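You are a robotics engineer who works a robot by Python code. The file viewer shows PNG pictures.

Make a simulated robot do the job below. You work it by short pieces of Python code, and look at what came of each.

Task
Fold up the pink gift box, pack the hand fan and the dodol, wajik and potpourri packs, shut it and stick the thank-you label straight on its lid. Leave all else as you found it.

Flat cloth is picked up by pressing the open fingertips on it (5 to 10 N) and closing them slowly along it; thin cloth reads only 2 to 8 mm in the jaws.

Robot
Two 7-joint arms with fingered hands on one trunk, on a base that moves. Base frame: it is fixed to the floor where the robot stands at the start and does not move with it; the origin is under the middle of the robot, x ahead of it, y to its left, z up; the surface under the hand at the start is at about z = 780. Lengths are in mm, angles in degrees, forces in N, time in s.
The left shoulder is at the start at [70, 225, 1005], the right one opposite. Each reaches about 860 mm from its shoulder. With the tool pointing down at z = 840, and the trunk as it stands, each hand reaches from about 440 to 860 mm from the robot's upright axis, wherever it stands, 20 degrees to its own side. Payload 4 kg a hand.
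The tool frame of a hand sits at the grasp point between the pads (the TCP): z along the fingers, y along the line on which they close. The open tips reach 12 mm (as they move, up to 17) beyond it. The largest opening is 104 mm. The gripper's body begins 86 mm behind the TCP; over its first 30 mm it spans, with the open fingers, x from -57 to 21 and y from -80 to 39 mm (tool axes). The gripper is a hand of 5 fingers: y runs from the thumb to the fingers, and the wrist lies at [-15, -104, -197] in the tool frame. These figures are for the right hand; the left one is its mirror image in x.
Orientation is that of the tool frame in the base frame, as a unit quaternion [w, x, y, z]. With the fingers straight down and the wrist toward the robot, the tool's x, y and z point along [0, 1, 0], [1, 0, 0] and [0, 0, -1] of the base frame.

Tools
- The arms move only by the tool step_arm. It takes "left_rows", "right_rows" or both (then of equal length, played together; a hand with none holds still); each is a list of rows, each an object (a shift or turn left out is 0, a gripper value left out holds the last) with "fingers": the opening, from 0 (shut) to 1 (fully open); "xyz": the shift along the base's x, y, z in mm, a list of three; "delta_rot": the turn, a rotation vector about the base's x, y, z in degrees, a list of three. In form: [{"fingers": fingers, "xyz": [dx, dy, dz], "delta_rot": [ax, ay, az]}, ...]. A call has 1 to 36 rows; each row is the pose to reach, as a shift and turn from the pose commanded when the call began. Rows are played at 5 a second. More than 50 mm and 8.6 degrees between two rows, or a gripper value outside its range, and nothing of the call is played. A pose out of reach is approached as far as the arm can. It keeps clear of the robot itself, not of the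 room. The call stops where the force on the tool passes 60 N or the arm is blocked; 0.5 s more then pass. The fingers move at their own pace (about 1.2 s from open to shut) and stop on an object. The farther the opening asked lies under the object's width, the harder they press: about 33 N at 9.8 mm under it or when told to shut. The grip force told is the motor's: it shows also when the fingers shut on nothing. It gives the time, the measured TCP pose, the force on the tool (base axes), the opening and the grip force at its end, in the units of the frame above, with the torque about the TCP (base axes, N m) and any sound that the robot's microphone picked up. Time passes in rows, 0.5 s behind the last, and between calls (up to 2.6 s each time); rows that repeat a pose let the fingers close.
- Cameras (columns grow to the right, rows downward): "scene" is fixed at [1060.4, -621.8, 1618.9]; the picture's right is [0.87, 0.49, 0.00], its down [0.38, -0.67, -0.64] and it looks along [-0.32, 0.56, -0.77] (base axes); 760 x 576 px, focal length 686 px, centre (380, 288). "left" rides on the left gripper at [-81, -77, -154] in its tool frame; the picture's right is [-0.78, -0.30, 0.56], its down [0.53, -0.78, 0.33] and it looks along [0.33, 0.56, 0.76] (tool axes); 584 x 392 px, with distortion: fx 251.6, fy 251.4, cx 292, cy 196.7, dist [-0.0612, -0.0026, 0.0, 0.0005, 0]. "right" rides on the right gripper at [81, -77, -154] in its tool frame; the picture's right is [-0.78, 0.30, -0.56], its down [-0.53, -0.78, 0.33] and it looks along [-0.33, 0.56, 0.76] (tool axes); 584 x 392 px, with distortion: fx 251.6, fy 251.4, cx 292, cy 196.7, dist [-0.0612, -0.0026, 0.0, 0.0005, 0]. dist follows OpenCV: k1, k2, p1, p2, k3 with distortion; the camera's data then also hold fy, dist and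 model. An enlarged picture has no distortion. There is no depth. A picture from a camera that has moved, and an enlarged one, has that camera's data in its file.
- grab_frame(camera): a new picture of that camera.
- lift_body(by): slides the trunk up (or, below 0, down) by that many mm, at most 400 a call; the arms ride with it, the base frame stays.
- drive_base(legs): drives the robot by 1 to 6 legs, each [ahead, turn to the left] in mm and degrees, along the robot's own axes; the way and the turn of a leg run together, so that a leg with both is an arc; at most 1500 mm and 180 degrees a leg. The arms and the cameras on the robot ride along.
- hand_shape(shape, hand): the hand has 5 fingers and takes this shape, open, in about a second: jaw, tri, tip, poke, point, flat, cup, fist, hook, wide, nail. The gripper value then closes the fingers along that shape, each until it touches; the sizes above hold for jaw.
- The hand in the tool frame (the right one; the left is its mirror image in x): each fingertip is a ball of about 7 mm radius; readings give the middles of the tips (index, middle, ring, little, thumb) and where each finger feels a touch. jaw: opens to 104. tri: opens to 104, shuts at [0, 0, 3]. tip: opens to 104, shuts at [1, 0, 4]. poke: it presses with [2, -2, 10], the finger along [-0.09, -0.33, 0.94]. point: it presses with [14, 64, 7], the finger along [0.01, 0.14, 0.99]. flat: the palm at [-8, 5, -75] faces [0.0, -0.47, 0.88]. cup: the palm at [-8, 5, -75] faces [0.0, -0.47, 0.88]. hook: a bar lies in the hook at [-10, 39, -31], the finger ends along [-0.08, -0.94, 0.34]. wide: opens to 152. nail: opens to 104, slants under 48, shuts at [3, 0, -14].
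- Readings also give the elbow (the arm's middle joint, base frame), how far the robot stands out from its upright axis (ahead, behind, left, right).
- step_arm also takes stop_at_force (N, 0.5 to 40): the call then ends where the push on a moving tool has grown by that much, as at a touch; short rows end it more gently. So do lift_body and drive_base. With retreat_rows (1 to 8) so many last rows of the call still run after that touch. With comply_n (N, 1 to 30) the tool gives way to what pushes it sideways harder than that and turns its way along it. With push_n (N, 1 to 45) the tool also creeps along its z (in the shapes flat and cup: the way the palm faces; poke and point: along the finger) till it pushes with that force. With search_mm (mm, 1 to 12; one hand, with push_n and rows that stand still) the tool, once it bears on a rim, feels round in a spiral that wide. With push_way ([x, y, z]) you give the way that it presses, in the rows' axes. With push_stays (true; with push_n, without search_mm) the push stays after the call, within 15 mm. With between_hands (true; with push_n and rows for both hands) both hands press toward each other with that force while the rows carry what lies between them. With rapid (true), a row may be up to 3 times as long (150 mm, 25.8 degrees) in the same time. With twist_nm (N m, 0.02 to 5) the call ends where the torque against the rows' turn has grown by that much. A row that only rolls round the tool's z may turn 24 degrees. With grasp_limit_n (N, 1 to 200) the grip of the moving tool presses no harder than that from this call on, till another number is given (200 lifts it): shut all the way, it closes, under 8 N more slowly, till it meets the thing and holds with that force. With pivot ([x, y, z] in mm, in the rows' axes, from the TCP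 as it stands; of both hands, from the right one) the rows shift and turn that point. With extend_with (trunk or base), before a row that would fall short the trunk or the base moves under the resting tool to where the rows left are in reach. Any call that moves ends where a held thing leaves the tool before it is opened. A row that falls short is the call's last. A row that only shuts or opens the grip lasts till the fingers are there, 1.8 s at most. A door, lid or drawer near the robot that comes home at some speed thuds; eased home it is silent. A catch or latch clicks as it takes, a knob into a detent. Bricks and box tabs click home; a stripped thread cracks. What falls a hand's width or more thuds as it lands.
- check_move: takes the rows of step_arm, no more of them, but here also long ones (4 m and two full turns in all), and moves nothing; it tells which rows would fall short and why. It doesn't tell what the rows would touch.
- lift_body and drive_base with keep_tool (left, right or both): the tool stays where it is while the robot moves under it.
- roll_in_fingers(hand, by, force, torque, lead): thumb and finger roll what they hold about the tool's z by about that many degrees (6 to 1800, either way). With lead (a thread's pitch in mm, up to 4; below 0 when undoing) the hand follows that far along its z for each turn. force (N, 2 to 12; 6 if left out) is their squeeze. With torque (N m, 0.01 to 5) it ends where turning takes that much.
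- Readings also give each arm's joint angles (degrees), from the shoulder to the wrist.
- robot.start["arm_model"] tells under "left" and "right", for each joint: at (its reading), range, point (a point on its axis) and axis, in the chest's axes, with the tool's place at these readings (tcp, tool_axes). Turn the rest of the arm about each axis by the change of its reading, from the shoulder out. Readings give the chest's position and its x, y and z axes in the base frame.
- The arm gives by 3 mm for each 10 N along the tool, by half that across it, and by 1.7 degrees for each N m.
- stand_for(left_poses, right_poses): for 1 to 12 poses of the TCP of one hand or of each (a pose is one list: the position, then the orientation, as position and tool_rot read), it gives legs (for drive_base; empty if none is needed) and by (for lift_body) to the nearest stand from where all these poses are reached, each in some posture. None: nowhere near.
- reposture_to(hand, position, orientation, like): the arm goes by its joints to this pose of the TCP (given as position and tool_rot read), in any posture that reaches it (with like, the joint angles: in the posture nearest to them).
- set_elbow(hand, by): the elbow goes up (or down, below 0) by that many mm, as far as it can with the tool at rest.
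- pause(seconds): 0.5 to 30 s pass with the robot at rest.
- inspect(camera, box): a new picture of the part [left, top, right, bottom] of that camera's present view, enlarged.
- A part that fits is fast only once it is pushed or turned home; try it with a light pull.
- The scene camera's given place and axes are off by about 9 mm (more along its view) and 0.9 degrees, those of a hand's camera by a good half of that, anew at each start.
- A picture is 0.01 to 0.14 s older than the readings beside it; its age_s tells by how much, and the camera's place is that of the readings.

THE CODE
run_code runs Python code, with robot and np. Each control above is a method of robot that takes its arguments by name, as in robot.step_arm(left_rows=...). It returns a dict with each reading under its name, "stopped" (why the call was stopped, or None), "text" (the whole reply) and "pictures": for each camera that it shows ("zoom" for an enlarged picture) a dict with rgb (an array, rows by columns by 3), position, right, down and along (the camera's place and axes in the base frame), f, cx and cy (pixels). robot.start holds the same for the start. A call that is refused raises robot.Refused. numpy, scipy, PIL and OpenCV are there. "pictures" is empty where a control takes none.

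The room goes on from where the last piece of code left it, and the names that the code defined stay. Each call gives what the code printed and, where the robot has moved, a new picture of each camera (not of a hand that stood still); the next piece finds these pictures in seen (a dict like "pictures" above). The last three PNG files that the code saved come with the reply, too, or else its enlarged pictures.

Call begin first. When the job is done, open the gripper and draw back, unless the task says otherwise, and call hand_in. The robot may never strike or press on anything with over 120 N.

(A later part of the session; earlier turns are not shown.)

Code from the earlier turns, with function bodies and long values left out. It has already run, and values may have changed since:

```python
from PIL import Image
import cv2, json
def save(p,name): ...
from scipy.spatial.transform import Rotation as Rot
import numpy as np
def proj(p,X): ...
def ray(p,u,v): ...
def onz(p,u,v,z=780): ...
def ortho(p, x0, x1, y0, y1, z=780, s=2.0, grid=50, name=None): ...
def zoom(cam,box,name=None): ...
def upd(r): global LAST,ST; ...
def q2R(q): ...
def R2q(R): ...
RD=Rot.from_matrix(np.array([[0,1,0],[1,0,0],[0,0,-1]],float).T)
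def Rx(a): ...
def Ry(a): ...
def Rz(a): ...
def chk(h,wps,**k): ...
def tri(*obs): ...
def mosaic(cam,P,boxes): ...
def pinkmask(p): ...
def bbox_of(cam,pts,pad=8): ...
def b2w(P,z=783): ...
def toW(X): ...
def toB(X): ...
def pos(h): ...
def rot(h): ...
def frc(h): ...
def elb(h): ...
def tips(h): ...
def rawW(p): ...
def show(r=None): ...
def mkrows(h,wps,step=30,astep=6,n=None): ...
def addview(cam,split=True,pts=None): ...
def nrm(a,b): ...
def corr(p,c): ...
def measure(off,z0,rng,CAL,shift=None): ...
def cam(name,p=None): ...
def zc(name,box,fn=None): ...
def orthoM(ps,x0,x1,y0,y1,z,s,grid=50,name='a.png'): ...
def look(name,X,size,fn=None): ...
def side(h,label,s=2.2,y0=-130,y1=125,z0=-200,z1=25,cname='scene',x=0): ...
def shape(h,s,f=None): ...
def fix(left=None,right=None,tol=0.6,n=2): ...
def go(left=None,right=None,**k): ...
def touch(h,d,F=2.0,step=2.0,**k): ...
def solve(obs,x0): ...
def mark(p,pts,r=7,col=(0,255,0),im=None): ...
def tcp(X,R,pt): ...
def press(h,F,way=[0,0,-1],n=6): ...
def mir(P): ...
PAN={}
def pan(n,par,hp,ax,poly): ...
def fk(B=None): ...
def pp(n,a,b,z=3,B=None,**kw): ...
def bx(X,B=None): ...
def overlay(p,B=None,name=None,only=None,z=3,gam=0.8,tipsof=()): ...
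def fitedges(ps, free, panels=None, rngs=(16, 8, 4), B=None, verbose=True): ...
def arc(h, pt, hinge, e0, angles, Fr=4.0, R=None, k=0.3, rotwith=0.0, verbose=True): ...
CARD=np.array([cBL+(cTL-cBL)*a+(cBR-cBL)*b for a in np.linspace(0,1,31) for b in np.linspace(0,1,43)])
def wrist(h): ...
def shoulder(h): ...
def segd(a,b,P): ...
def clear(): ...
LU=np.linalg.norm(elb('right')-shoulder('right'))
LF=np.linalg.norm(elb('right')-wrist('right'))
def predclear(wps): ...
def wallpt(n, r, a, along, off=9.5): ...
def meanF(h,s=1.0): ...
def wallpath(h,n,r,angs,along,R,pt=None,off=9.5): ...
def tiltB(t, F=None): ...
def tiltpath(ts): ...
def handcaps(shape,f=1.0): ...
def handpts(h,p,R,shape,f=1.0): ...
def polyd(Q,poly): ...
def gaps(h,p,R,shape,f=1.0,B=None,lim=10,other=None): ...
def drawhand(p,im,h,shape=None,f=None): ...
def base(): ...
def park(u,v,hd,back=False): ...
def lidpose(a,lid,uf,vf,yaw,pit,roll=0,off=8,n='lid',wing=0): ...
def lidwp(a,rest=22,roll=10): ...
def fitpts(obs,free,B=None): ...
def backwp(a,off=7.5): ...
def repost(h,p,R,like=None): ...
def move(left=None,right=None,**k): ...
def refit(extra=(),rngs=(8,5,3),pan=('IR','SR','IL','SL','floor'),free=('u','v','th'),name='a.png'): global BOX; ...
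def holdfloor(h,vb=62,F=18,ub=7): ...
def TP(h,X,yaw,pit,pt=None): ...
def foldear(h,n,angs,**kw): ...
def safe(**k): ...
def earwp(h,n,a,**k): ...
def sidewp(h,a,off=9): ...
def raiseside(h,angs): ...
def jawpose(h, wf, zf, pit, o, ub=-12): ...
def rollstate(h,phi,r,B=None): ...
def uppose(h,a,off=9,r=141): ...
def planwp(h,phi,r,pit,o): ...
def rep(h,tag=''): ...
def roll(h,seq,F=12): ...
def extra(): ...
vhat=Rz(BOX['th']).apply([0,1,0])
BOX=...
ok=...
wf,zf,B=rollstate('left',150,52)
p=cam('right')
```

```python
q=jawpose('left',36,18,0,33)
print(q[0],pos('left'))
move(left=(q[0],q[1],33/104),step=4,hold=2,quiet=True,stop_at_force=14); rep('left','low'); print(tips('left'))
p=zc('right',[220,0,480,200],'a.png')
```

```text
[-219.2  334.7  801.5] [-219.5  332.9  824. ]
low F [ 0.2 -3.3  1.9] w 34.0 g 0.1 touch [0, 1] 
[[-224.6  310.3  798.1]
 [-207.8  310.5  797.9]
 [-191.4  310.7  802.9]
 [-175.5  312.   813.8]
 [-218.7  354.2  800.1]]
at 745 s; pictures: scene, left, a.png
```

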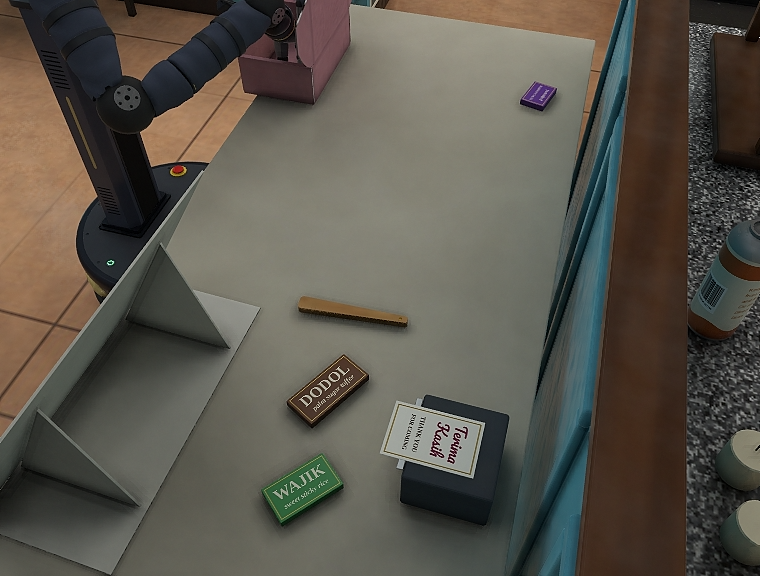

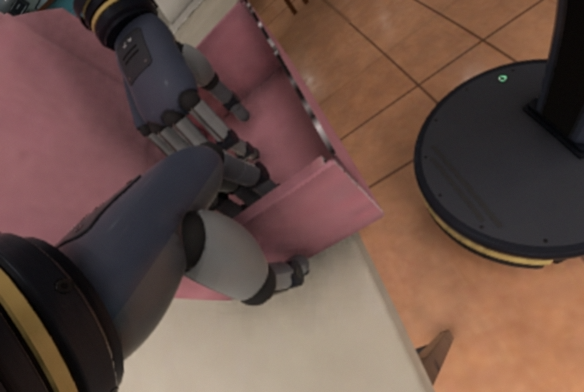

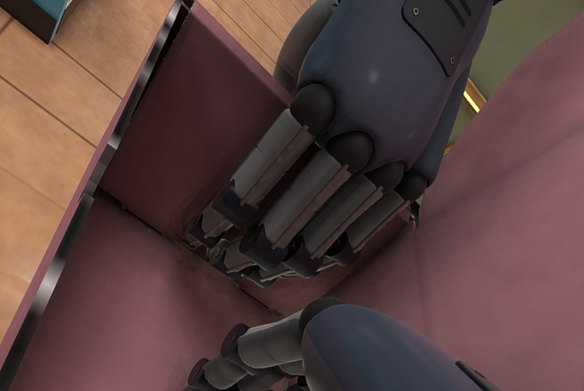

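```python
R=rot('left'); p0=pos('left').copy()
for o,d in [(24,3.0),(15,6),(0,8.0)]:
    move(left=(p0+vhat*d,q[1],o/104),step=3,hold=3,quiet=True); rep('left',str(o)); extra()
print(tips('left'))
p=zc('right',[220,0,480,200],'a.png')
```

```text
24 F [-0.2  1.1  1.6] w 25.4 g 4.9 touch [0, 1, 2, 4] 
[]
SOUND ['heard: click, click']
15 F [-0.1  5.5 -0.1] w 14.1 g 5.4 touch [0, 4] 
['heard: click, click']
0 F [-0.4  8.8 -0.1] w 10.9 g 33.2 touch [0, 1, 2, 4] 
[]
[[-224.1  332.7  799.2]
 [-207.7  332.3  799.1]
 [-190.8  332.6  801.5]
 [-175.6  331.1  814.1]
 [-219.5  350.8  800.2]]
at 749 s; pictures: scene, left, a.png
```

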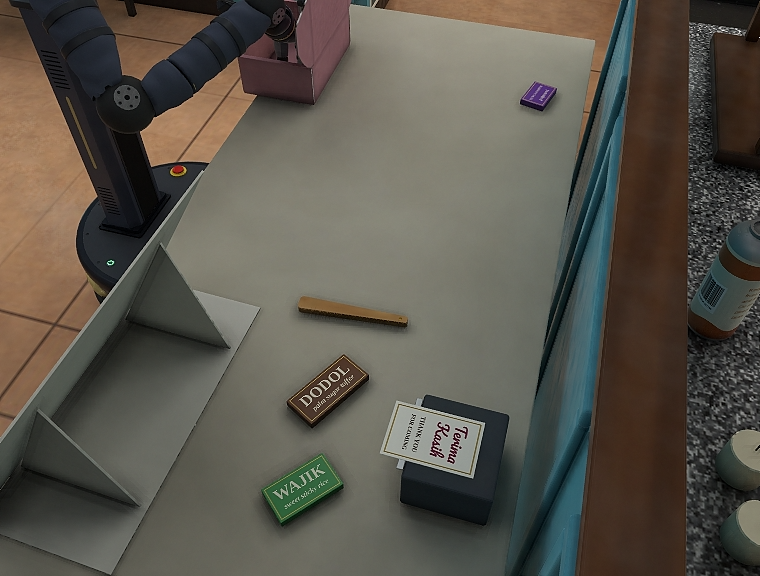

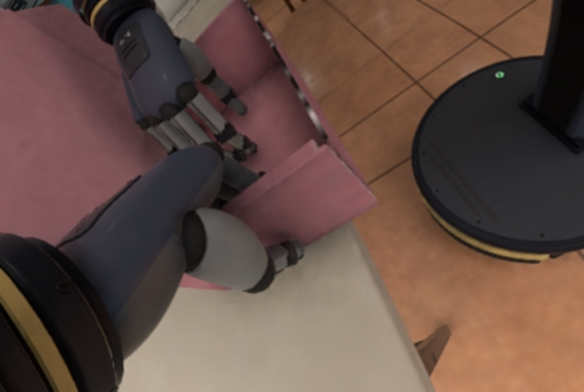

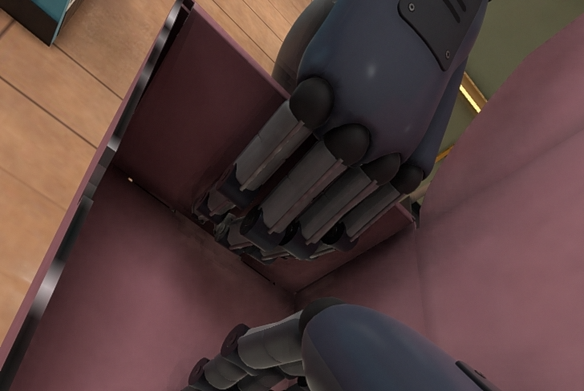

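```python
BOX.update(SL=90,PL=90,IL=90,FEL=90,BEL=90,F=90,B=90)
move(left=(pos('left')-vhat*1.0,None,30/104),hold=4,quiet=True); rep('left','open')
safe(right=(pos('right')+[0,0,25],None),step=10)
go(right=(pos('right')+[-8,0,75],None))
print(LAST['text'])
q=jawpose('right',3.5+26,45,0,37)
print(q[0],gaps('right',q[0],q[1],'jaw',q[2]))
p=cam('right'); overlay(p,name='a.png')
```

```text
open F [ 0.1  0.7 -0.5] w 29.6 g 0.0 touch [] 
l p [-215.7  337.2  802.8] z [-0.0, -0.0, -1.0] y [0.01, -1.0, 0.0] F [-0.9 -0.5  0.6] w 29.5 g 0.1 j [25, 50, -38, 114, 82, -73, -49] e [-439, 639, 966]
r p [-201.7  183.2  805.4] z [-0.0, -0.0, -1.0] y [0.12, 0.99, -0.0] F [-0.1 -0.1 -0.8] w 51.2 g 0.0 j [40, 26, -59, 109, 60, -70, -19] e [-345, -188, 931]
chest axes: [[0.9714, 0.2373, -0.0003], [-0.2373, 0.9714, -0.0002], [0.0002, 0.0002, 1.0]]
Traceback (most recent call last):
  File "code105", line 3, in <module>
    safe(right=(pos('right')+[0,0,25],None),step=10)
    ~~~~^^^^^^^^^^^^^^^^^^^^^^^^^^^^^^^^^^^^^^^^^^^^
  File "code74", line 5, in safe
    try: return move(quiet=True,**k)
                ~~~~^^^^^^^^^^^^^^^^
  File "code61", line 11, in move
    if t[0] is not None and np.linalg.norm(pos(h)-np.array(t[0]))>14: show(); print(r['text'].split('\n')[-1]); raise RuntimeError(h+' fell short')
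                                                                                                                ^^^^^^^^^^^^^^^^^^^^^^^^^^^^^^^^^^^
RuntimeError: right fell short
at 751 s; pictures: scene, right, left
```

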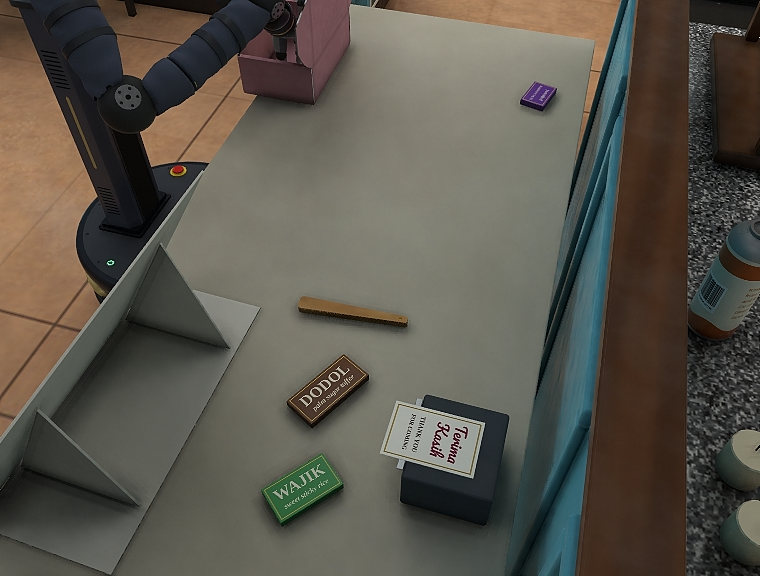

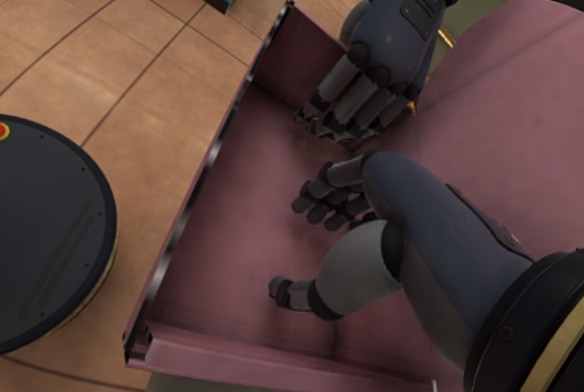

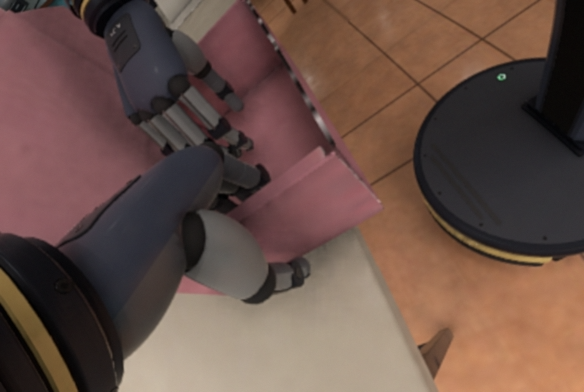

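```python
go(right=(pos('right')+[-14,0,90],None))
print(LAST['text'])
q=jawpose('right',3.5+26,45,0,37)
print(q[0],gaps('right',q[0],q[1],'jaw',q[2]))
p=cam('right'); overlay(p,name='a.png')
```

```text
l p [-215.9  337.   802.4] z [-0.0, -0.0, -1.0] y [0.01, -1.0, 0.0] F [-0.6  0.  -0.2] w 29.5 g 0.1 j [25, 50, -38, 114, 82, -73, -49] e [-439, 639, 966]
r p [-213.6  183.6  897.6] z [0.0, -0.0, -1.0] y [0.12, 0.99, -0.0] F [-0.8 -0.  -0.5] w 51.5 g 0.0 j [48, 26, -55, 118, 66, -80, -10] e [-312, -186, 967]
t: 752.4
left_position: [199.2, 544.8, 802.4]
left_tool_rot: [0.001, 0.993, 0.122, 0.0]
left_wrist_force: [-0.6, -0.1, -0.2]
left_moment: [0.0, 0.01, 0.0]
left_grip_width: 29.5
left_gripper_force: 0.1
left_shape: jaw
left_fingertips: [[-6.0, 21.8, 3.6], [10.7, 21.9, 4.7], [26.4, 21.7, 0.6], [42.7, 24.6, -12.8], [0.1, -22.5, 2.7]]
left_joint angles: [24.6, 50.4, -38.1, 113.8, 82.2, -72.8, -49.3]
left_elbow: [-89.3, 785.3, 965.9]
right_position: [237.7, 396.3, 897.6]
right_tool_rot: [0.001, -0.06, 0.998, 0.0]
right_wrist_force: [-0.8, -0.2, -0.5]
right_moment: [-0.01, 0.0, 0.04]
right_grip_width: 51.5
right_gripper_force: 0.0
right_shape: jaw
right_fingertips: [[6.2, 32.0, 3.4], [-10.5, 33.3, 3.4], [-29.0, 32.8, -0.2], [-42.9, 36.0, -12.6], [0.2, -33.8, 3.4]]
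right_joint angles: [47.7, 25.7, -54.8, 117.6, 66.1, -80.2, -9.6]
right_elbow: [229.3, 13.8, 967.1]
right joints allow a turn about the tool's z of: [80.0, -180.0]
trunk travel left (down, up): [-656.0, 284.0]
robot x, y, heading: [-148.1, 284.0, 13.8]
stands out: [466.0, 270.0, 552.0, 428.0]
chest position: [-150.2, 284.8, 1161.8]
chest axes: [[0.9715, 0.2372, -0.0001], [-0.2372, 0.9715, -0.0001], [0.0001, 0.0001, 1.0]]
[-217.5  108.2  828.5] {}
at 752 s; pictures: scene, right, a.png
```

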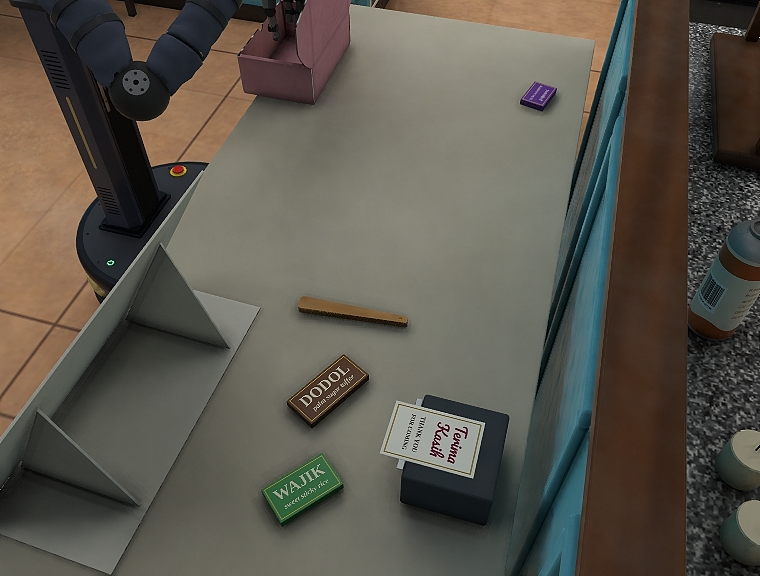

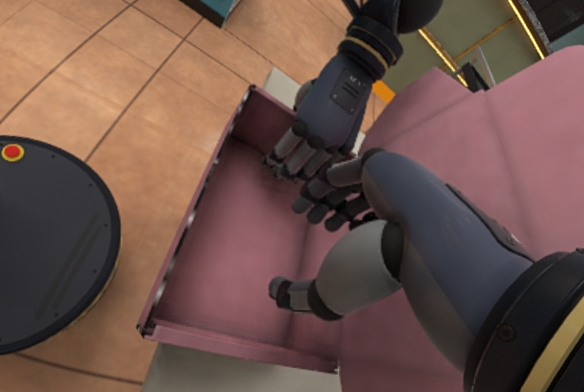

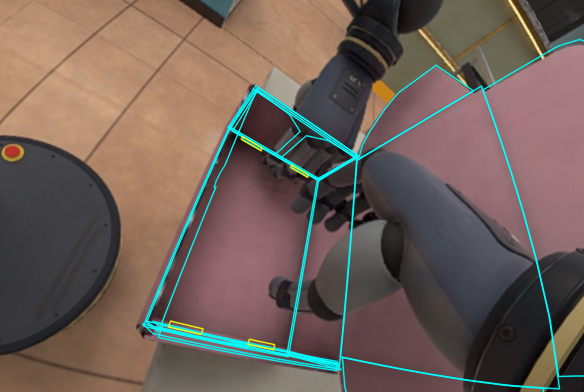

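```python
BOX['F']=87.5
qr=jawpose('right',3.5+26,40,0,37); ql=jawpose('left',3.5+26,40,0,37)
go(right=[(qr[0]+[0,0,72],qr[1],37/104),(qr[0],qr[1])],left=[(pos('left')+[0,0,10],None,37/104),(ql[0],ql[1])],step=15,stop_at_force=10)
move(left=(None,None,0),right=(None,None,0),hold=6,grasp_limit_n=15,quiet=True); show(); extra()
```

```text
l p [-219.2  343.9  824.1] z [-0.0, 0.01, -1.0] y [0.01, -1.0, -0.01] F [-0.7  0.5 -0.5] w 35.8 g 0.0 j [26, 52, -37, 116, 84, -74, -47] e [-442, 646, 980]
r p [-218.8  108.2  824.2] z [-0.0, -0.0, -1.0] y [-0.01, 1.0, -0.0] F [ 0.1  0.4 -0.8] w 37.3 g 0.1 j [38, 38, -53, 115, 73, -73, -32] e [-371, -246, 955]
l p [-219.5  343.6  824. ] z [-0.0, 0.01, -1.0] y [0.01, -1.0, -0.01] F [-0.3 -2.3 -0.2] w 5.0 g 14.5 j [26, 52, -37, 116, 84, -75, -48] e [-440, 645, 979]
r p [-219.   108.7  824.2] z [-0.0, -0.0, -1.0] y [-0.02, 1.0, -0.0] F [-0.4  1.5 -0.6] w 8.1 g 14.8 j [38, 38, -53, 115, 73, -73, -32] e [-371, -246, 955]
[]
at 764 s; pictures: scene, right, left
```

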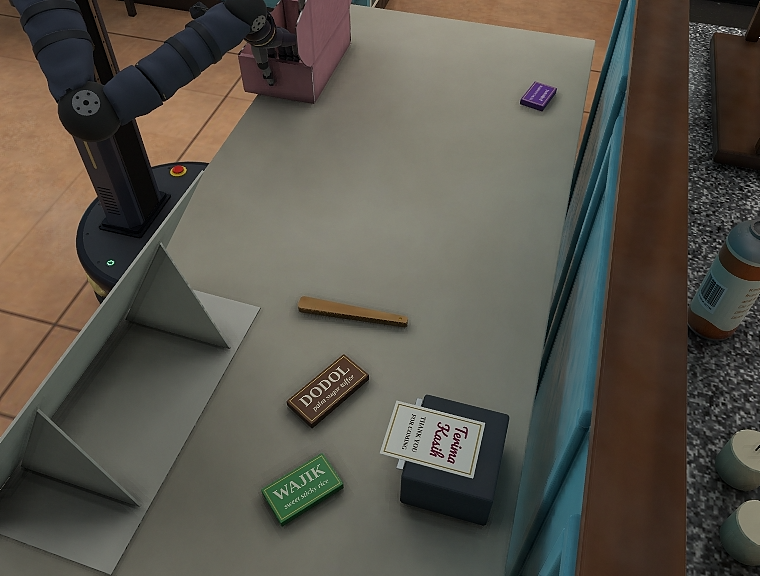

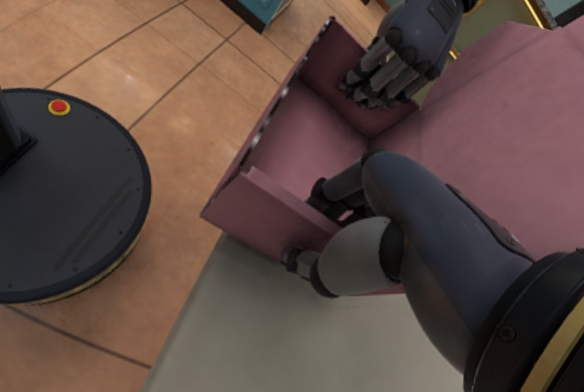

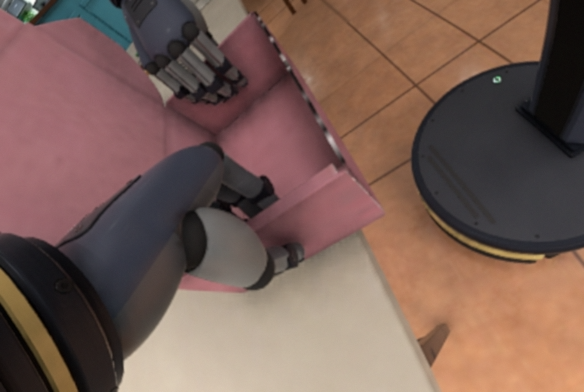

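```python
pl,pr=pos('left').copy(),pos('right').copy()
d=np.array([91,-140,0.])
move(left=(pl+[0,0,6],None),right=(pr+[0,0,6],None),step=3,hold=2,quiet=True); show()
move(left=(pl+d+[0,0,6],None),right=(pr+d+[0,0,6],None),step=10,hold=1,quiet=True); show()
move(left=(pl+d+[0,0,-0.5],None),right=(pr+d+[0,0,-0.5],None),step=2,hold=2,quiet=True); show()
BOX['u']+=d[0]; BOX['v']+=d[1]
move(left=(None,None,37/104),right=(None,None,37/104),hold=3,quiet=True,grasp_limit_n=200)
go(left=(pos('left')+[-5,0,75],None),right=(pos('right')+[-5,0,75],None),step=15)
p=look('scene',bx([0,0,880]),600); overlay(p,name='a.png')
p=cam('right'); overlay(p,name='b.png')
```

```text
l p [-217.5  344.6  829.4] z [-0.0, 0.01, -1.0] y [0.01, -1.0, -0.01] F [-0.1 -1.5 -0.5] w 4.4 g 15.0 j [26, 52, -36, 116, 85, -75, -47] e [-438, 645, 979]
r p [-218.2  107.6  830. ] z [-0.0, -0.0, -1.0] y [-0.02, 1.0, -0.0] F [ 0.7  0.3 -0.8] w 8.0 g 14.9 j [39, 38, -53, 116, 74, -74, -32] e [-367, -250, 960]
l p [-128.9  204.9  829.4] z [-0.0, 0.01, -1.0] y [0.01, -1.0, -0.01] F [-0.4  0.5 -0.3] w 3.7 g 15.0 j [44, 26, -48, 96, 73, -79, -40] e [-326, 520, 949]
r p [-126.6  -30.1  831.3] z [0.01, 0.01, -1.0] y [-0.01, 1.0, 0.01] F [ 1.3 -0.1 -0.4] w 7.6 g 15.1 j [41, 47, -44, 96, 91, -78, -58] e [-381, -290, 995]
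l p [-130.8  202.8  823.2] z [-0.0, 0.01, -1.0] y [0.01, -1.0, -0.01] F [-0.7  1.3 -0.2] w 3.5 g 15.2 j [43, 25, -48, 95, 72, -78, -41] e [-332, 520, 946]
r p [-130.6  -32.1  825.2] z [0.0, 0.0, -1.0] y [-0.01, 1.0, 0.0] F [ 1.5 -1.4  2.2] w 7.6 g 15.0 j [40, 47, -44, 96, 90, -77, -59] e [-382, -288, 993]
l p [-135.2  202.5  900.5] z [-0.0, 0.01, -1.0] y [0.01, -1.0, -0.01] F [ 0.3 -0.9 -0.8] w 33.5 g 0.2 j [49, 25, -46, 101, 76, -85, -33] e [-306, 520, 974]
r p [-134.   -32.6  897.7] z [0.0, 0.0, -1.0] y [-0.01, 1.0, 0.0] F [0.7 0.  0.1] w 37.7 g 0.0 j [46, 49, -41, 101, 94, -83, -52] e [-372, -298, 1014]
at 774 s; pictures: scene, right, left, a.png, b.png
```

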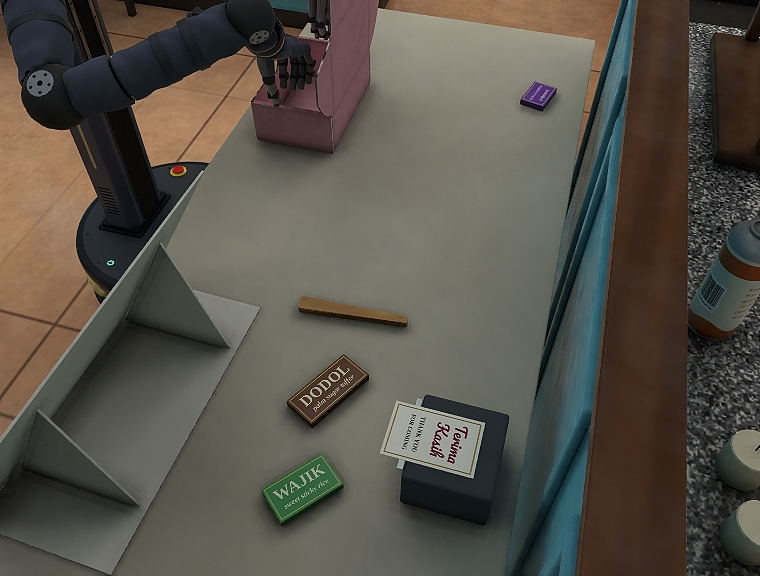

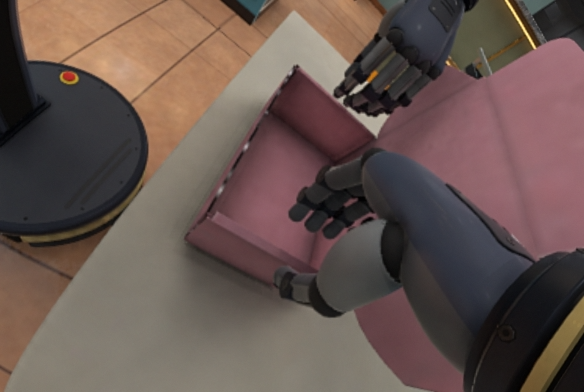

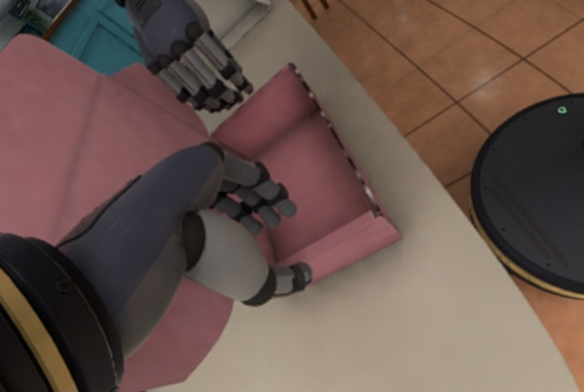

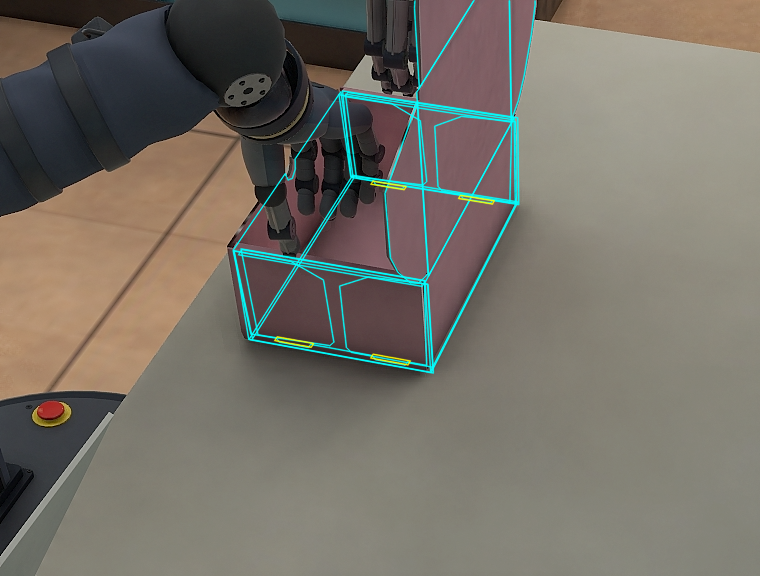

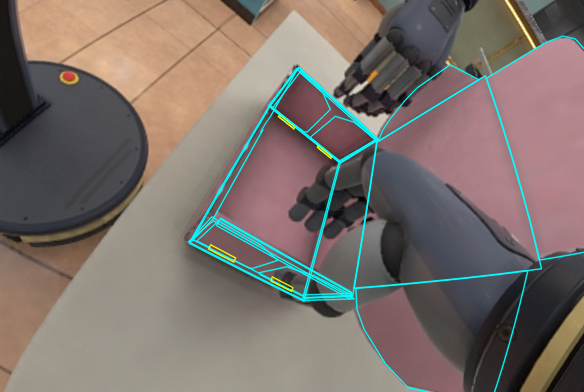

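```python
BOX['u']-=2.5; BOX['v']-=0.5
go(left=(pos('left')+[-110,60,60],None),right=(pos('right')+[-110,-20,60],None))
pf=look('scene',[110,-392,790],230,'a.png')
pd=look('scene',[120,-533,790],200,'b.png')
pw=look('scene',[137,-679,790],200,'c.png')
```

```text
l p [-243.5  261.8  959.9] z [-0.0, 0.01, -1.0] y [0.01, -1.0, -0.01] F [-0.  -0.6  0.4] w 33.5 g 0.1 j [45, 40, -36, 128, 86, -90, -19] e [-352, 596, 989]
r p [-245.4  -49.7  958.2] z [0.0, 0.0, -1.0] y [-0.01, 1.0, 0.0] F [-0.5  0.2  0.2] w 37.7 g 0.1 j [38, 67, -31, 126, 105, -80, -42] e [-447, -359, 1067]
at 775 s; pictures: scene, right, left, a.png, b.png, c.png
```

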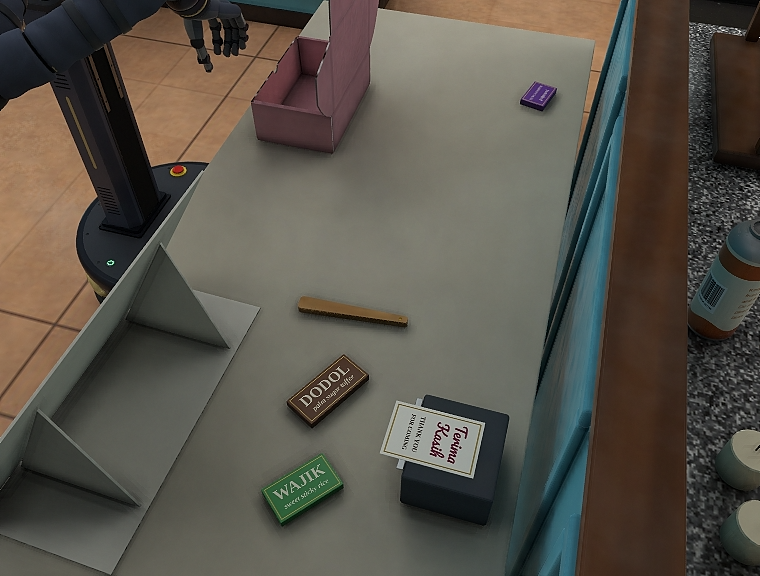

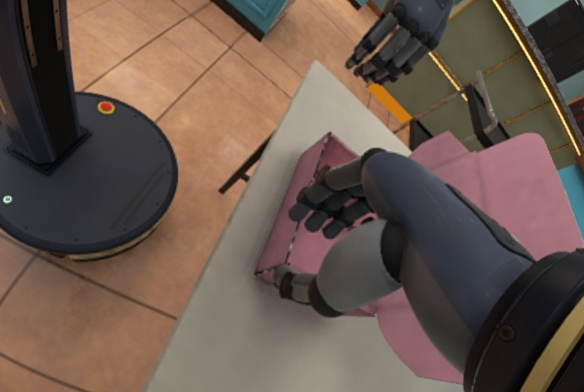

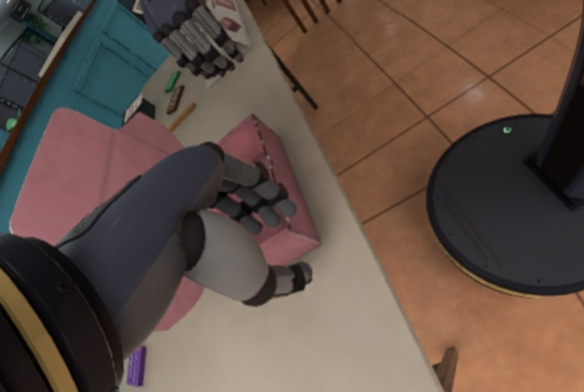

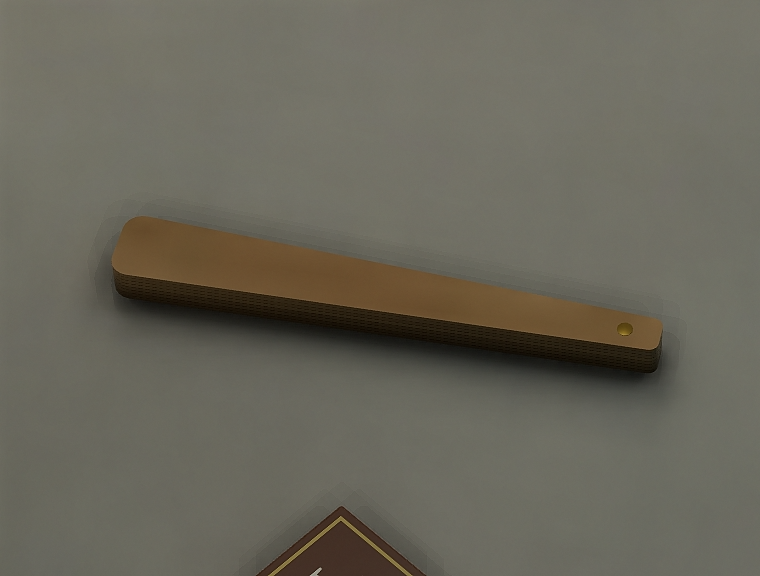

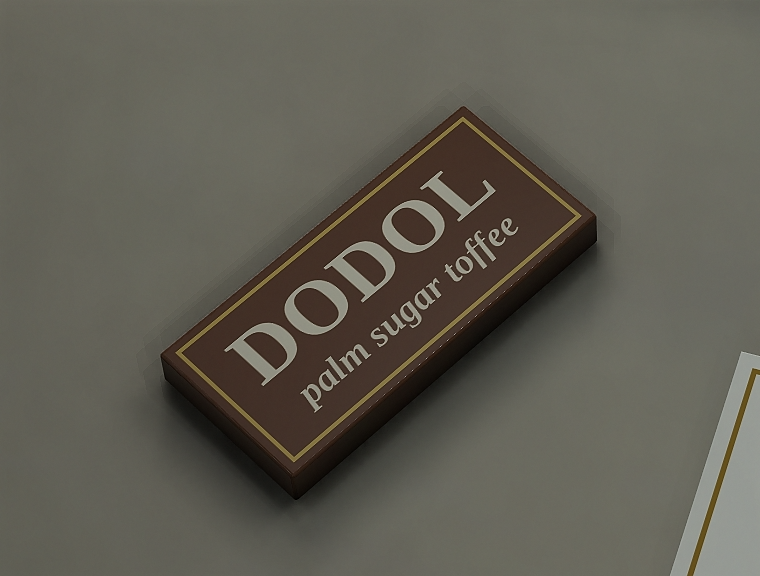

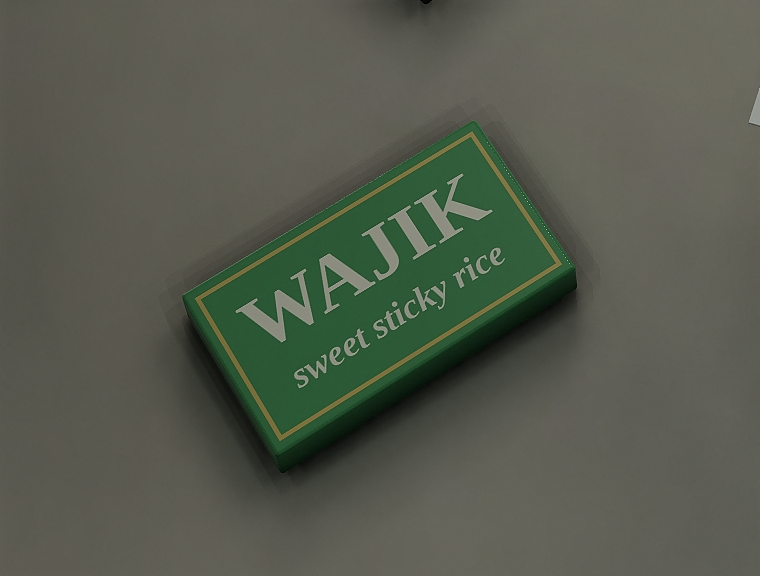

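```python
def height(p,top,bot):
    Xb=onz(p,*bot,780); best=min(np.arange(780,900,0.25),key=lambda z:np.linalg.norm(onz(p,*top,z)[:2]-Xb[:2])); return best
def rect(p,cs,z):
    P=np.array([onz(p,*c,z) for c in cs]); c=P.mean(0); a=(P[1]-P[0]+P[2]-P[3])/2; b=(P[3]-P[0]+P[2]-P[1])/2
    print('c',c,'L',np.linalg.norm(a).round(1),'W',np.linalg.norm(b).round(1),'angL',np.degrees(np.arctan2(a[1],a[0])).round(1),'angW',np.degrees(np.arctan2(b[1],b[0])).round(1)); return c,np.degrees(np.arctan2(a[1],a[0]))
print(height(pd,(294,473),(297,501)),height(pd,(597,215),(596,241)),height(pw,(279,456),(283,475)),height(pw,(576,269),(576,288)),height(pf,(400,311),(401,337)))
rect(pd,[(161,355),(464,106),(597,215),(294,473)],794)
rect(pw,[(183,296),(475,121),(576,269),(279,456)],791)
print([onz(pf,*c,792) for c in [(127,213),(664,319),(659,351),(109,272)]])
pp_=look('scene',[306,245,790],300,'a.png')
pl_=look('scene',[282,-600,840],260,'b.png')
```

```text
794.5 792.75 792.5 791.75 792.75
c [ 120.3 -532.6  794. ] L 108.5 W 50.5 angL 61.8 angW -27.3
c [ 135.5 -677.5  791. ] L 89.0 W 51.4 angL 50.3 angW -39.5
[array([  25.1, -386. ,  792. ]), array([ 194.8, -379.9,  792. ]), array([ 196.4, -392. ,  792. ]), array([  28. , -409.5,  792. ])]
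at 775 s; pictures: a.png, b.png
```

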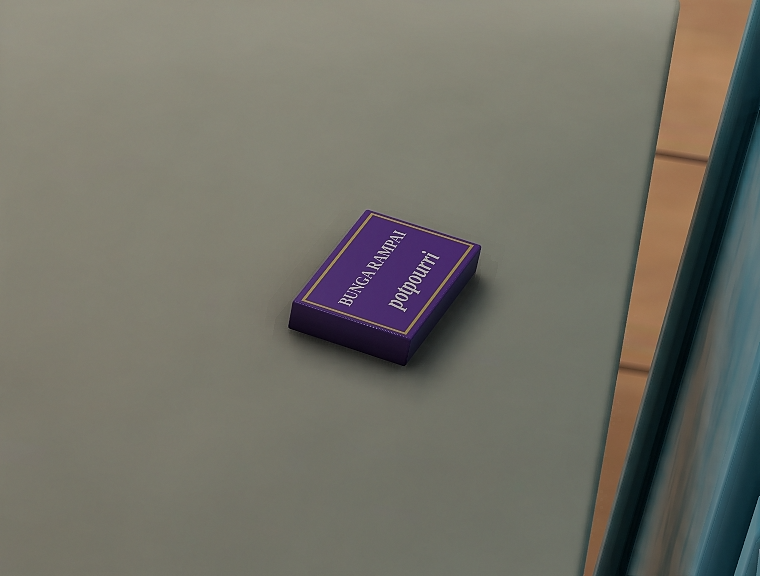

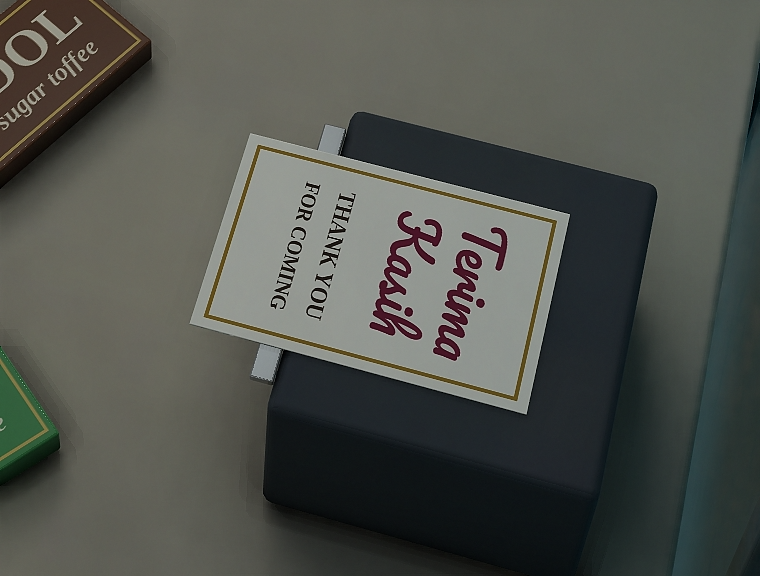

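```python
print(height(pp_,(410,338),(406,366)),height(pp_,(292,303),(289,327)))
cp,ap=rect(pp_,[(292,303),(365,209),(481,245),(410,338)],794)
ITEM={'fan':dict(c=np.array([102,-392.5]),ang=4.0,W=19,H=13),'dodol':dict(c=np.array([120.3,-532.6]),ang=62.2,W=50.5,H=14),
      'wajik':dict(c=np.array([135.5,-677.5]),ang=50.4,W=51.4,H=12),'pot':dict(c=cp[:2],ang=ap,W=50,H=14)}
def boxcloud(B=None):
    out=[]
    for n,(Q,t) in fk(B).items():
        P=PAN[n]['poly']; lo,hi=P.min(0),P.max(0)
        g=np.array([(a,b) for a in np.linspace(lo[0],hi[0],max(2,int((hi[0]-lo[0])/20)+1)) for b in np.linspace(lo[1],hi[1],max(2,int((hi[1]-lo[1])/20)+1))])
        g=g[polyd(g,P)<6]; g=np.r_[g,P]
        out.append(np.c_[g,np.full(len(g),1.5)]@Q.T+t)
    return np.concatenate(out)
DISP=np.array([(a,b,850) for a in range(220,372,20) for b in range(-655,-530,20)],float)
def armcaps(h,S,e,p,R):
    sx=1 if h=='right' else -1; W=p+R.apply([-15*sx,-104,-197])
    return [('ua',S,e,68),('fa',e,W,55),('hand',W,p+R.apply([-15*sx,-20,-90]),52),('cam',p+R.apply([81*sx,-77,-154]),W,30),('fing',p+R.apply([-15*sx,0,-70]),p+R.apply([-15*sx,0,-20]),55)]
def capclear(caps,skip=()):
    out={}
    for on,O in(('card',CARD),('box',boxcloud()),('disp',DISP)):
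        for n,a,b,r in caps:
            if (n,on) in skip: continue
            d=segd(a,b,O)-r
            if d<out.get(on,(1e9,))[0]: out[on]=(round(d),n)
    return out
def nowclear(h): return capclear(armcaps(h,shoulder(h),elb(h),pos(h),rot(h)))
def driveclear(legs,dz=0):
    b=base(); worst={}
    caps=[(h[0]+n,a,c,r) for h in('left','right') for n,a,c,r in armcaps(h,shoulder(h),elb(h),pos(h),rot(h))]
    o=np.array([b[0],b[1],0]); x=o.copy(); hd=b[2]
    for L,T in legs:
        k=max(1,int(abs(L)/30),int(abs(T)/4))
        for j in range(k):
            hd+=T/k/2; x=x+Rz(hd).apply([L/k,0,0]); hd+=T/k/2; Q=Rz(hd-b[2])
            c=capclear([(n,Q.apply(a-o)+x+[0,0,dz],Q.apply(c-o)+x+[0,0,dz],r) for n,a,c,r in caps])
            for on,v in c.items():
                if v[0]<worst.get(on,(1e9,))[0]: worst[on]=v
    return worst,(x[:2].round(),round(hd,1))
def drive(legs,lim=35):
    w,end=driveclear(legs); print(w,end)
    if min(v[0] for v in w.values())<lim: raise RuntimeError('drive clearance')
    r=upd(robot.drive_base(legs=[[float(a),float(b)] for a,b in legs])); print('base',base(),r['stopped'] or ''); return r
def legsto(u,v,hd,back=False):
    b=base(); d=np.array([u,v])-b[:2]; a=np.degrees(np.arctan2(d[1],d[0])); L=np.linalg.norm(d)
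    if back: a=(a+360)%360-180; L=-L
    return [[0,a-b[2]],[L,0],[0,hd-a]]
def lift(by,**k):
    r=upd(robot.lift_body(by=float(by),**k)); print('shoulder z',shoulder('left')[2].round(),r['stopped'] or ''); return r
def armpred(h,wps,skip=(('fing','box'),('hand','box'),('cam','box'))):
    S=shoulder(h); e=elb(h); p,R=pos(h),rot(h); worst={}; sx=1 if h=='right' else -1
    for w in wps:
        p1=p if w[0] is None else np.array(w[0],float); R1=R if w[1] is None else w[1]
        rv=(R1*R.inv()).as_rotvec(); k=max(1,int(np.linalg.norm(p1-p)/25),int(np.linalg.norm(rv)*10))
        for j in range(1,k+1):
            pj=p+(p1-p)*j/k; Rj=Rot.from_rotvec(rv*j/k)*R; W=pj+Rj.apply([-15*sx,-104,-197])
            d=np.linalg.norm(W-S); n=(W-S)/d; a=(LU**2-LF**2+d*d)/(2*d); rr=np.sqrt(max(LU**2-a*a,1)); c=S+n*a
            t=e-c; t-=n*(t@n); e=c+t/np.linalg.norm(t)*rr
            for on,v in capclear(armcaps(h,S,e,pj,Rj),skip).items():
                if v[0]<worst.get(on,(1e9,))[0]: worst[on]=v
        p,R=p1,R1
    return worst,e.round(),round(d)
print(nowclear('left'),nowclear('right'),LU,LF,shoulder('left'),base())
for pit in (0,10,20):
  for ub in (40,45,50):
    print('fan',pit,ub,gaps('left',bx([ub,0,793]),Rz(0)*Ry(-pit)*RD,'jaw',30/104,lim=8))
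for pit in (0,10):
  for vb in (-62,-56,30,40,50):
    print('pack',pit,vb,gaps('left',bx([-8,vb,794]),Rz(-90)*Ry(-pit)*RD,'jaw',60/104,lim=8))
```

```text
792.75 791.0
c [306.1 251.4 794. ] L 74.1 W 49.1 angL 75.3 angW -13.4
{'card': (632, 'fing'), 'box': (77, 'fing'), 'disp': (869, 'fing')} {'card': (254, 'fa'), 'box': (65, 'fing'), 'disp': (608, 'fa')} 330.0425650411261 311.74113508301133 [-545.5  391.1 1161.5] [-615.   165.6    0.1]
fan 0 40 {'palm-lid': -13, 'ring1-B': -10, 'idx1-B': -10, 'mid1-lid': -10, 'idx2-B': -9, 'ring2-B': -9, 'lit2-B': -9, 'mid2-B': -9, 'idx1-lid': -9, 'lit1-B': -8, 'mid1-B': -8, 'ring1-lid': -8, 'mid3-B': -7, 'ring3-B': -5, 'idx3-B': -5, 'lit3-B': -4, 'palm-B': -3, 'th3-floor': -1, 'idx3-floor': -1, 'mid3-floor': -1, 'lit1-lid': -1, 'ring3-floor': 2, 'th3-table': 2, 'idx3-table': 2, 'mid3-table': 2, 'ring3-table': 6}
fan 0 45 {'palm-lid': -14, 'lit1-B': -10, 'ring1-lid': -10, 'idx2-B': -9, 'ring2-B': -9, 'idx1-lid': -9, 'ring1-B': -8, 'ring3-B': -8, 'idx3-B': -8, 'mid3-B': -8, 'mid1-lid': -8, 'lit2-B': -7, 'mid2-B': -7, 'idx1-B': -6, 'lit1-lid': -6, 'mid1-B': -4, 'palm-B': -3, 'th3-floor': -1, 'idx3-floor': -1, 'mid3-floor': -1, 'lit3-B': 1, 'ring3-floor': 2, 'th3-table': 2, 'idx3-table': 2, 'mid3-table': 2, 'ring3-table': 6}
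fan 0 50 {'palm-lid': -14, 'lit1-B': -10, 'lit1-lid': -10, 'ring3-B': -9, 'mid3-B': -9, 'idx3-B': -8, 'ring1-lid': -8, 'idx2-B': -4, 'ring2-B': -4, 'idx1-lid': -4, 'ring1-B': -3, 'mid1-lid': -3, 'palm-B': -2, 'lit2-B': -2, 'mid2-B': -2, 'th3-floor': -1, 'idx3-floor': -1, 'mid3-floor': -1, 'idx1-B': -1, 'mid1-B': 1, 'ring3-floor': 2, 'th3-table': 2, 'idx3-table': 2, 'mid3-table': 2, 'lit3-B': 6, 'ring3-table': 6}
fan 10 40 {'mid1-B': -10, 'lit2-B': -9, 'mid2-B': -9, 'idx1-B': -9, 'lit3-B': -8, 'ring1-B': -8, 'idx2-B': -8, 'ring2-B': -7, 'th3-floor': -4, 'mid3-B': -4, 'mid1-lid': -3, 'ring3-B': -2, 'idx3-B': -2, 'th3-table': -1, 'idx1-lid': 0, 'lit1-B': 1, 'ring1-lid': 2, 'palm-lid': 2, 'idx3-floor': 3, 'mid3-floor': 3, 'idx3-table': 6, 'mid3-table': 6, 'ring3-floor': 7}
fan 10 45 {'ring1-B': -10, 'idx1-B': -10, 'mid1-B': -10, 'idx2-B': -9, 'ring2-B': -9, 'mid2-B': -9, 'mid3-B': -9, 'lit2-B': -8, 'mid1-lid': -8, 'ring3-B': -7, 'idx3-B': -7, 'lit3-B': -5, 'th3-floor': -4, 'lit1-B': -4, 'idx1-lid': -4, 'palm-lid': -3, 'ring1-lid': -2, 'th3-table': -1, 'idx3-floor': 3, 'mid3-floor': 3, 'lit1-lid': 4, 'palm-B': 6, 'idx3-table': 6, 'mid3-table': 6, 'ring3-floor': 7}
fan 10 50 {'idx1-B': -10, 'mid1-lid': -10, 'ring1-B': -9, 'lit2-B': -9, 'lit1-B': -9, 'ring3-B': -8, 'idx3-B': -8, 'mid3-B': -8, 'mid1-B': -8, 'palm-lid': -8, 'idx1-lid': -8, 'ring2-B': -7, 'ring1-lid': -7, 'idx2-B': -6, 'th3-floor': -4, 'mid2-B': -4, 'lit1-lid': -1, 'th3-table': -1, 'lit3-B': 0, 'idx3-floor': 3, 'mid3-floor': 3, 'palm-B': 3, 'idx3-table': 6, 'mid3-table': 6, 'ring3-floor': 7}
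fan 20 40 {'lit3-B': -9, 'th3-floor': -8, 'mid1-B': -6, 'mid2-B': -5, 'th3-table': -5, 'lit2-B': -2, 'idx1-B': -1, 'ring1-B': 0, 'idx2-B': 0, 'mid3-B': 0, 'ring2-B': 1, 'ring3-B': 2, 'idx3-B': 2, 'mid1-lid': 4, 'wrist-F': 6, 'idx3-floor': 7, 'mid3-floor': 7}
fan 20 45 {'mid1-B': -10, 'mid2-B': -9, 'th3-floor': -8, 'lit3-B': -8, 'lit2-B': -7, 'idx1-B': -6, 'ring1-B': -5, 'idx2-B': -5, 'mid3-B': -5, 'th3-table': -5, 'ring2-B': -4, 'ring3-B': -3, 'idx3-B': -3, 'mid1-lid': 0, 'idx1-lid': 4, 'ring1-lid': 5, 'lit1-B': 6, 'idx3-floor': 7, 'mid3-floor': 7}
fan 20 50 {'ring1-B': -10, 'idx1-B': -10, 'mid1-B': -10, 'idx2-B': -9, 'ring2-B': -9, 'lit2-B': -9, 'mid3-B': -9, 'th3-floor': -8, 'ring3-B': -8, 'idx3-B': -8, 'mid2-B': -8, 'lit3-B': -6, 'th3-table': -5, 'mid1-lid': -4, 'idx1-lid': 0, 'lit1-B': 1, 'ring1-lid': 1, 'idx3-floor': 7, 'mid3-floor': 7, 'palm-lid': 8, 'lit1-lid': 8}
pack 0 -62 {'mid1-IR': -10, 'mid2-IR': -9, 'lit3-IR': -8, 'idx1-IR': -8, 'mid1-BER': -7, 'idx2-IR': -7, 'mid2-BER': -6, 'mid1-SR': -6, 'ring1-IR': -6, 'mid2-SR': -5, 'ring2-IR': -5, 'idx1-FER': -4, 'lit3-BER': -4, 'mid3-IR': -4, 'idx2-FER': -3, 'mid1-FER': -2, 'ring1-BER': -2, 'lit2-IR': -2, 'mid2-FER': -1, 'ring2-BER': -1, 'idx1-SR': -1, 'lit3-SR': -1, 'mid1-PR': -1, 'ring3-IR': -1, 'idx3-IR': -1, 'th3-floor': 0, 'idx3-floor': 0, 'mid3-floor': 0, 'mid3-BER': 0, 'idx2-SR': 0, 'ring1-SR': 1, 'lit2-BER': 2, 'ring2-SR': 2, 'idx1-PR': 2, 'idx3-FER': 3, 'mid3-FER': 3, 'ring3-BER': 3, 'mid3-SR': 3, 'th3-table': 3, 'idx3-table': 3, 'mid3-table': 3, 'ring3-floor': 4, 'lit2-SR': 5, 'ring1-PR': 5, 'ring3-SR': 6, 'idx3-SR': 6, 'lit1-IR': 6, 'ring3-table': 6, 'palm-PR': 8, 'palm-IR': 8}
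pack 0 -56 {'mid1-IR': -7, 'mid2-IR': -6, 'mid1-BER': -3, 'mid2-BER': -2, 'idx1-IR': -2, 'lit3-IR': -2, 'idx2-IR': -1, 'th3-floor': 0, 'idx3-floor': 0, 'mid3-floor': 0, 'mid1-SR': 0, 'ring1-IR': 0, 'mid1-FER': 1, 'mid2-SR': 1, 'ring2-IR': 1, 'idx1-FER': 2, 'mid2-FER': 2, 'lit3-BER': 2, 'mid3-IR': 2, 'idx2-FER': 3, 'th3-table': 3, 'idx3-table': 3, 'mid3-table': 3, 'ring3-floor': 4, 'ring1-BER': 4, 'lit2-IR': 4, 'ring2-BER': 5, 'idx1-SR': 5, 'lit3-SR': 5, 'mid1-PR': 5, 'ring3-IR': 5, 'idx3-IR': 5, 'mid3-BER': 6, 'idx2-SR': 6, 'ring3-table': 6, 'ring1-SR': 7, 'lit2-BER': 8, 'ring2-SR': 8}
pack 0 30 {'th3-floor': 0, 'idx3-floor': 0, 'mid3-floor': 0, 'th3-table': 3, 'idx3-table': 3, 'mid3-table': 3, 'ring3-floor': 4, 'ring3-table': 6}
pack 0 40 {'th3-floor': 0, 'idx3-floor': 0, 'mid3-floor': 0, 'th3-table': 3, 'idx3-table': 3, 'mid3-table': 3, 'ring3-floor': 4, 'ring3-table': 6}
pack 0 50 {'th3-floor': 0, 'idx3-floor': 0, 'mid3-floor': 0, 'th3-table': 3, 'idx3-table': 3, 'mid3-table': 3, 'ring3-floor': 4, 'ring3-table': 6}
pack 10 -62 {'th3-floor': -6, 'lit3-IR': -5, 'mid1-IR': -5, 'mid2-IR': -4, 'th3-table': -3, 'lit3-BER': -1, 'mid1-BER': -1, 'mid3-IR': -1, 'mid2-BER': 0, 'idx1-IR': 0, 'idx2-IR': 1, 'lit3-SR': 2, 'mid1-SR': 2, 'ring1-IR': 2, 'ring2-IR': 2, 'idx3-IR': 2, 'mid1-FER': 3, 'mid3-BER': 3, 'mid2-SR': 3, 'ring3-IR': 3, 'mid2-FER': 4, 'idx1-FER': 4, 'lit2-IR': 4, 'idx2-FER': 5, 'mid3-floor': 6, 'idx3-FER': 6, 'mid3-FER': 6, 'ring1-BER': 6, 'ring2-BER': 6, 'mid3-SR': 6, 'mid1-PR': 6, 'idx3-floor': 7, 'ring3-BER': 7, 'idx1-SR': 7, 'lit2-BER': 8}
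pack 10 -56 {'th3-floor': -6, 'th3-table': -3, 'lit3-IR': 1, 'mid1-IR': 1, 'mid2-IR': 2, 'lit3-BER': 5, 'mid1-BER': 5, 'mid3-IR': 5, 'mid3-floor': 6, 'mid2-BER': 6, 'idx1-IR': 6, 'idx3-floor': 7, 'mid1-FER': 7, 'idx2-IR': 7, 'mid1-SR': 8, 'ring1-IR': 8, 'idx3-IR': 8}
pack 10 30 {'th3-floor': -6, 'th3-table': -3, 'mid3-floor': 6, 'idx3-floor': 7}
pack 10 40 {'th3-floor': -6, 'th3-table': -3, 'mid3-floor': 6, 'idx3-floor': 7}
pack 10 50 {'th3-floor': -6, 'th3-table': -3, 'th1-IL': 4, 'mid3-floor': 6, 'th1-PL': 6, 'idx3-floor': 7}
at 775 s; pictures: none, as the robot has not moved
```

```python
p=cam('right'); b=base()
im=p['rgb'].astype(np.uint8).copy()
def poly(im,p,P,col=(0,255,255)):
    P=np.array(P,float); Q=np.concatenate([np.linspace(P[i],P[(i+1)%len(P)],10) for i in range(len(P))]); uv=proj(p,Q)
    if np.abs(uv).max()<5000: cv2.polylines(im,[np.round(uv*8).astype(np.int32)],True,col,1,cv2.LINE_AA,3)
for z in (250,500,780): poly(im,p,[(b[0]+a,b[1]+c,z) for a,c in[(-75,-75),(75,-75),(75,75),(-75,75)]])
Image.fromarray(im).resize((1168,784)).save('a.png')
p2=cam('left'); im=p2['rgb'].astype(np.uint8).copy()
print('leg',onz(p2,316,107,0),onz(p,222,192,0))
p=cam('scene'); im=p['rgb'].astype(np.uint8).copy()
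for z in (250,500,780): poly(im,p,[(b[0]+a,b[1]+c,z) for a,c in[(-75,-75),(75,-75),(75,75),(-75,75)]])
Image.fromarray(im[:330,:330]).resize((880,880)).save('b.png')
```

```text
leg [-202.5 -936.6    0. ] [-198.   465.3    0. ]
at 775 s; pictures: a.png, b.png
```

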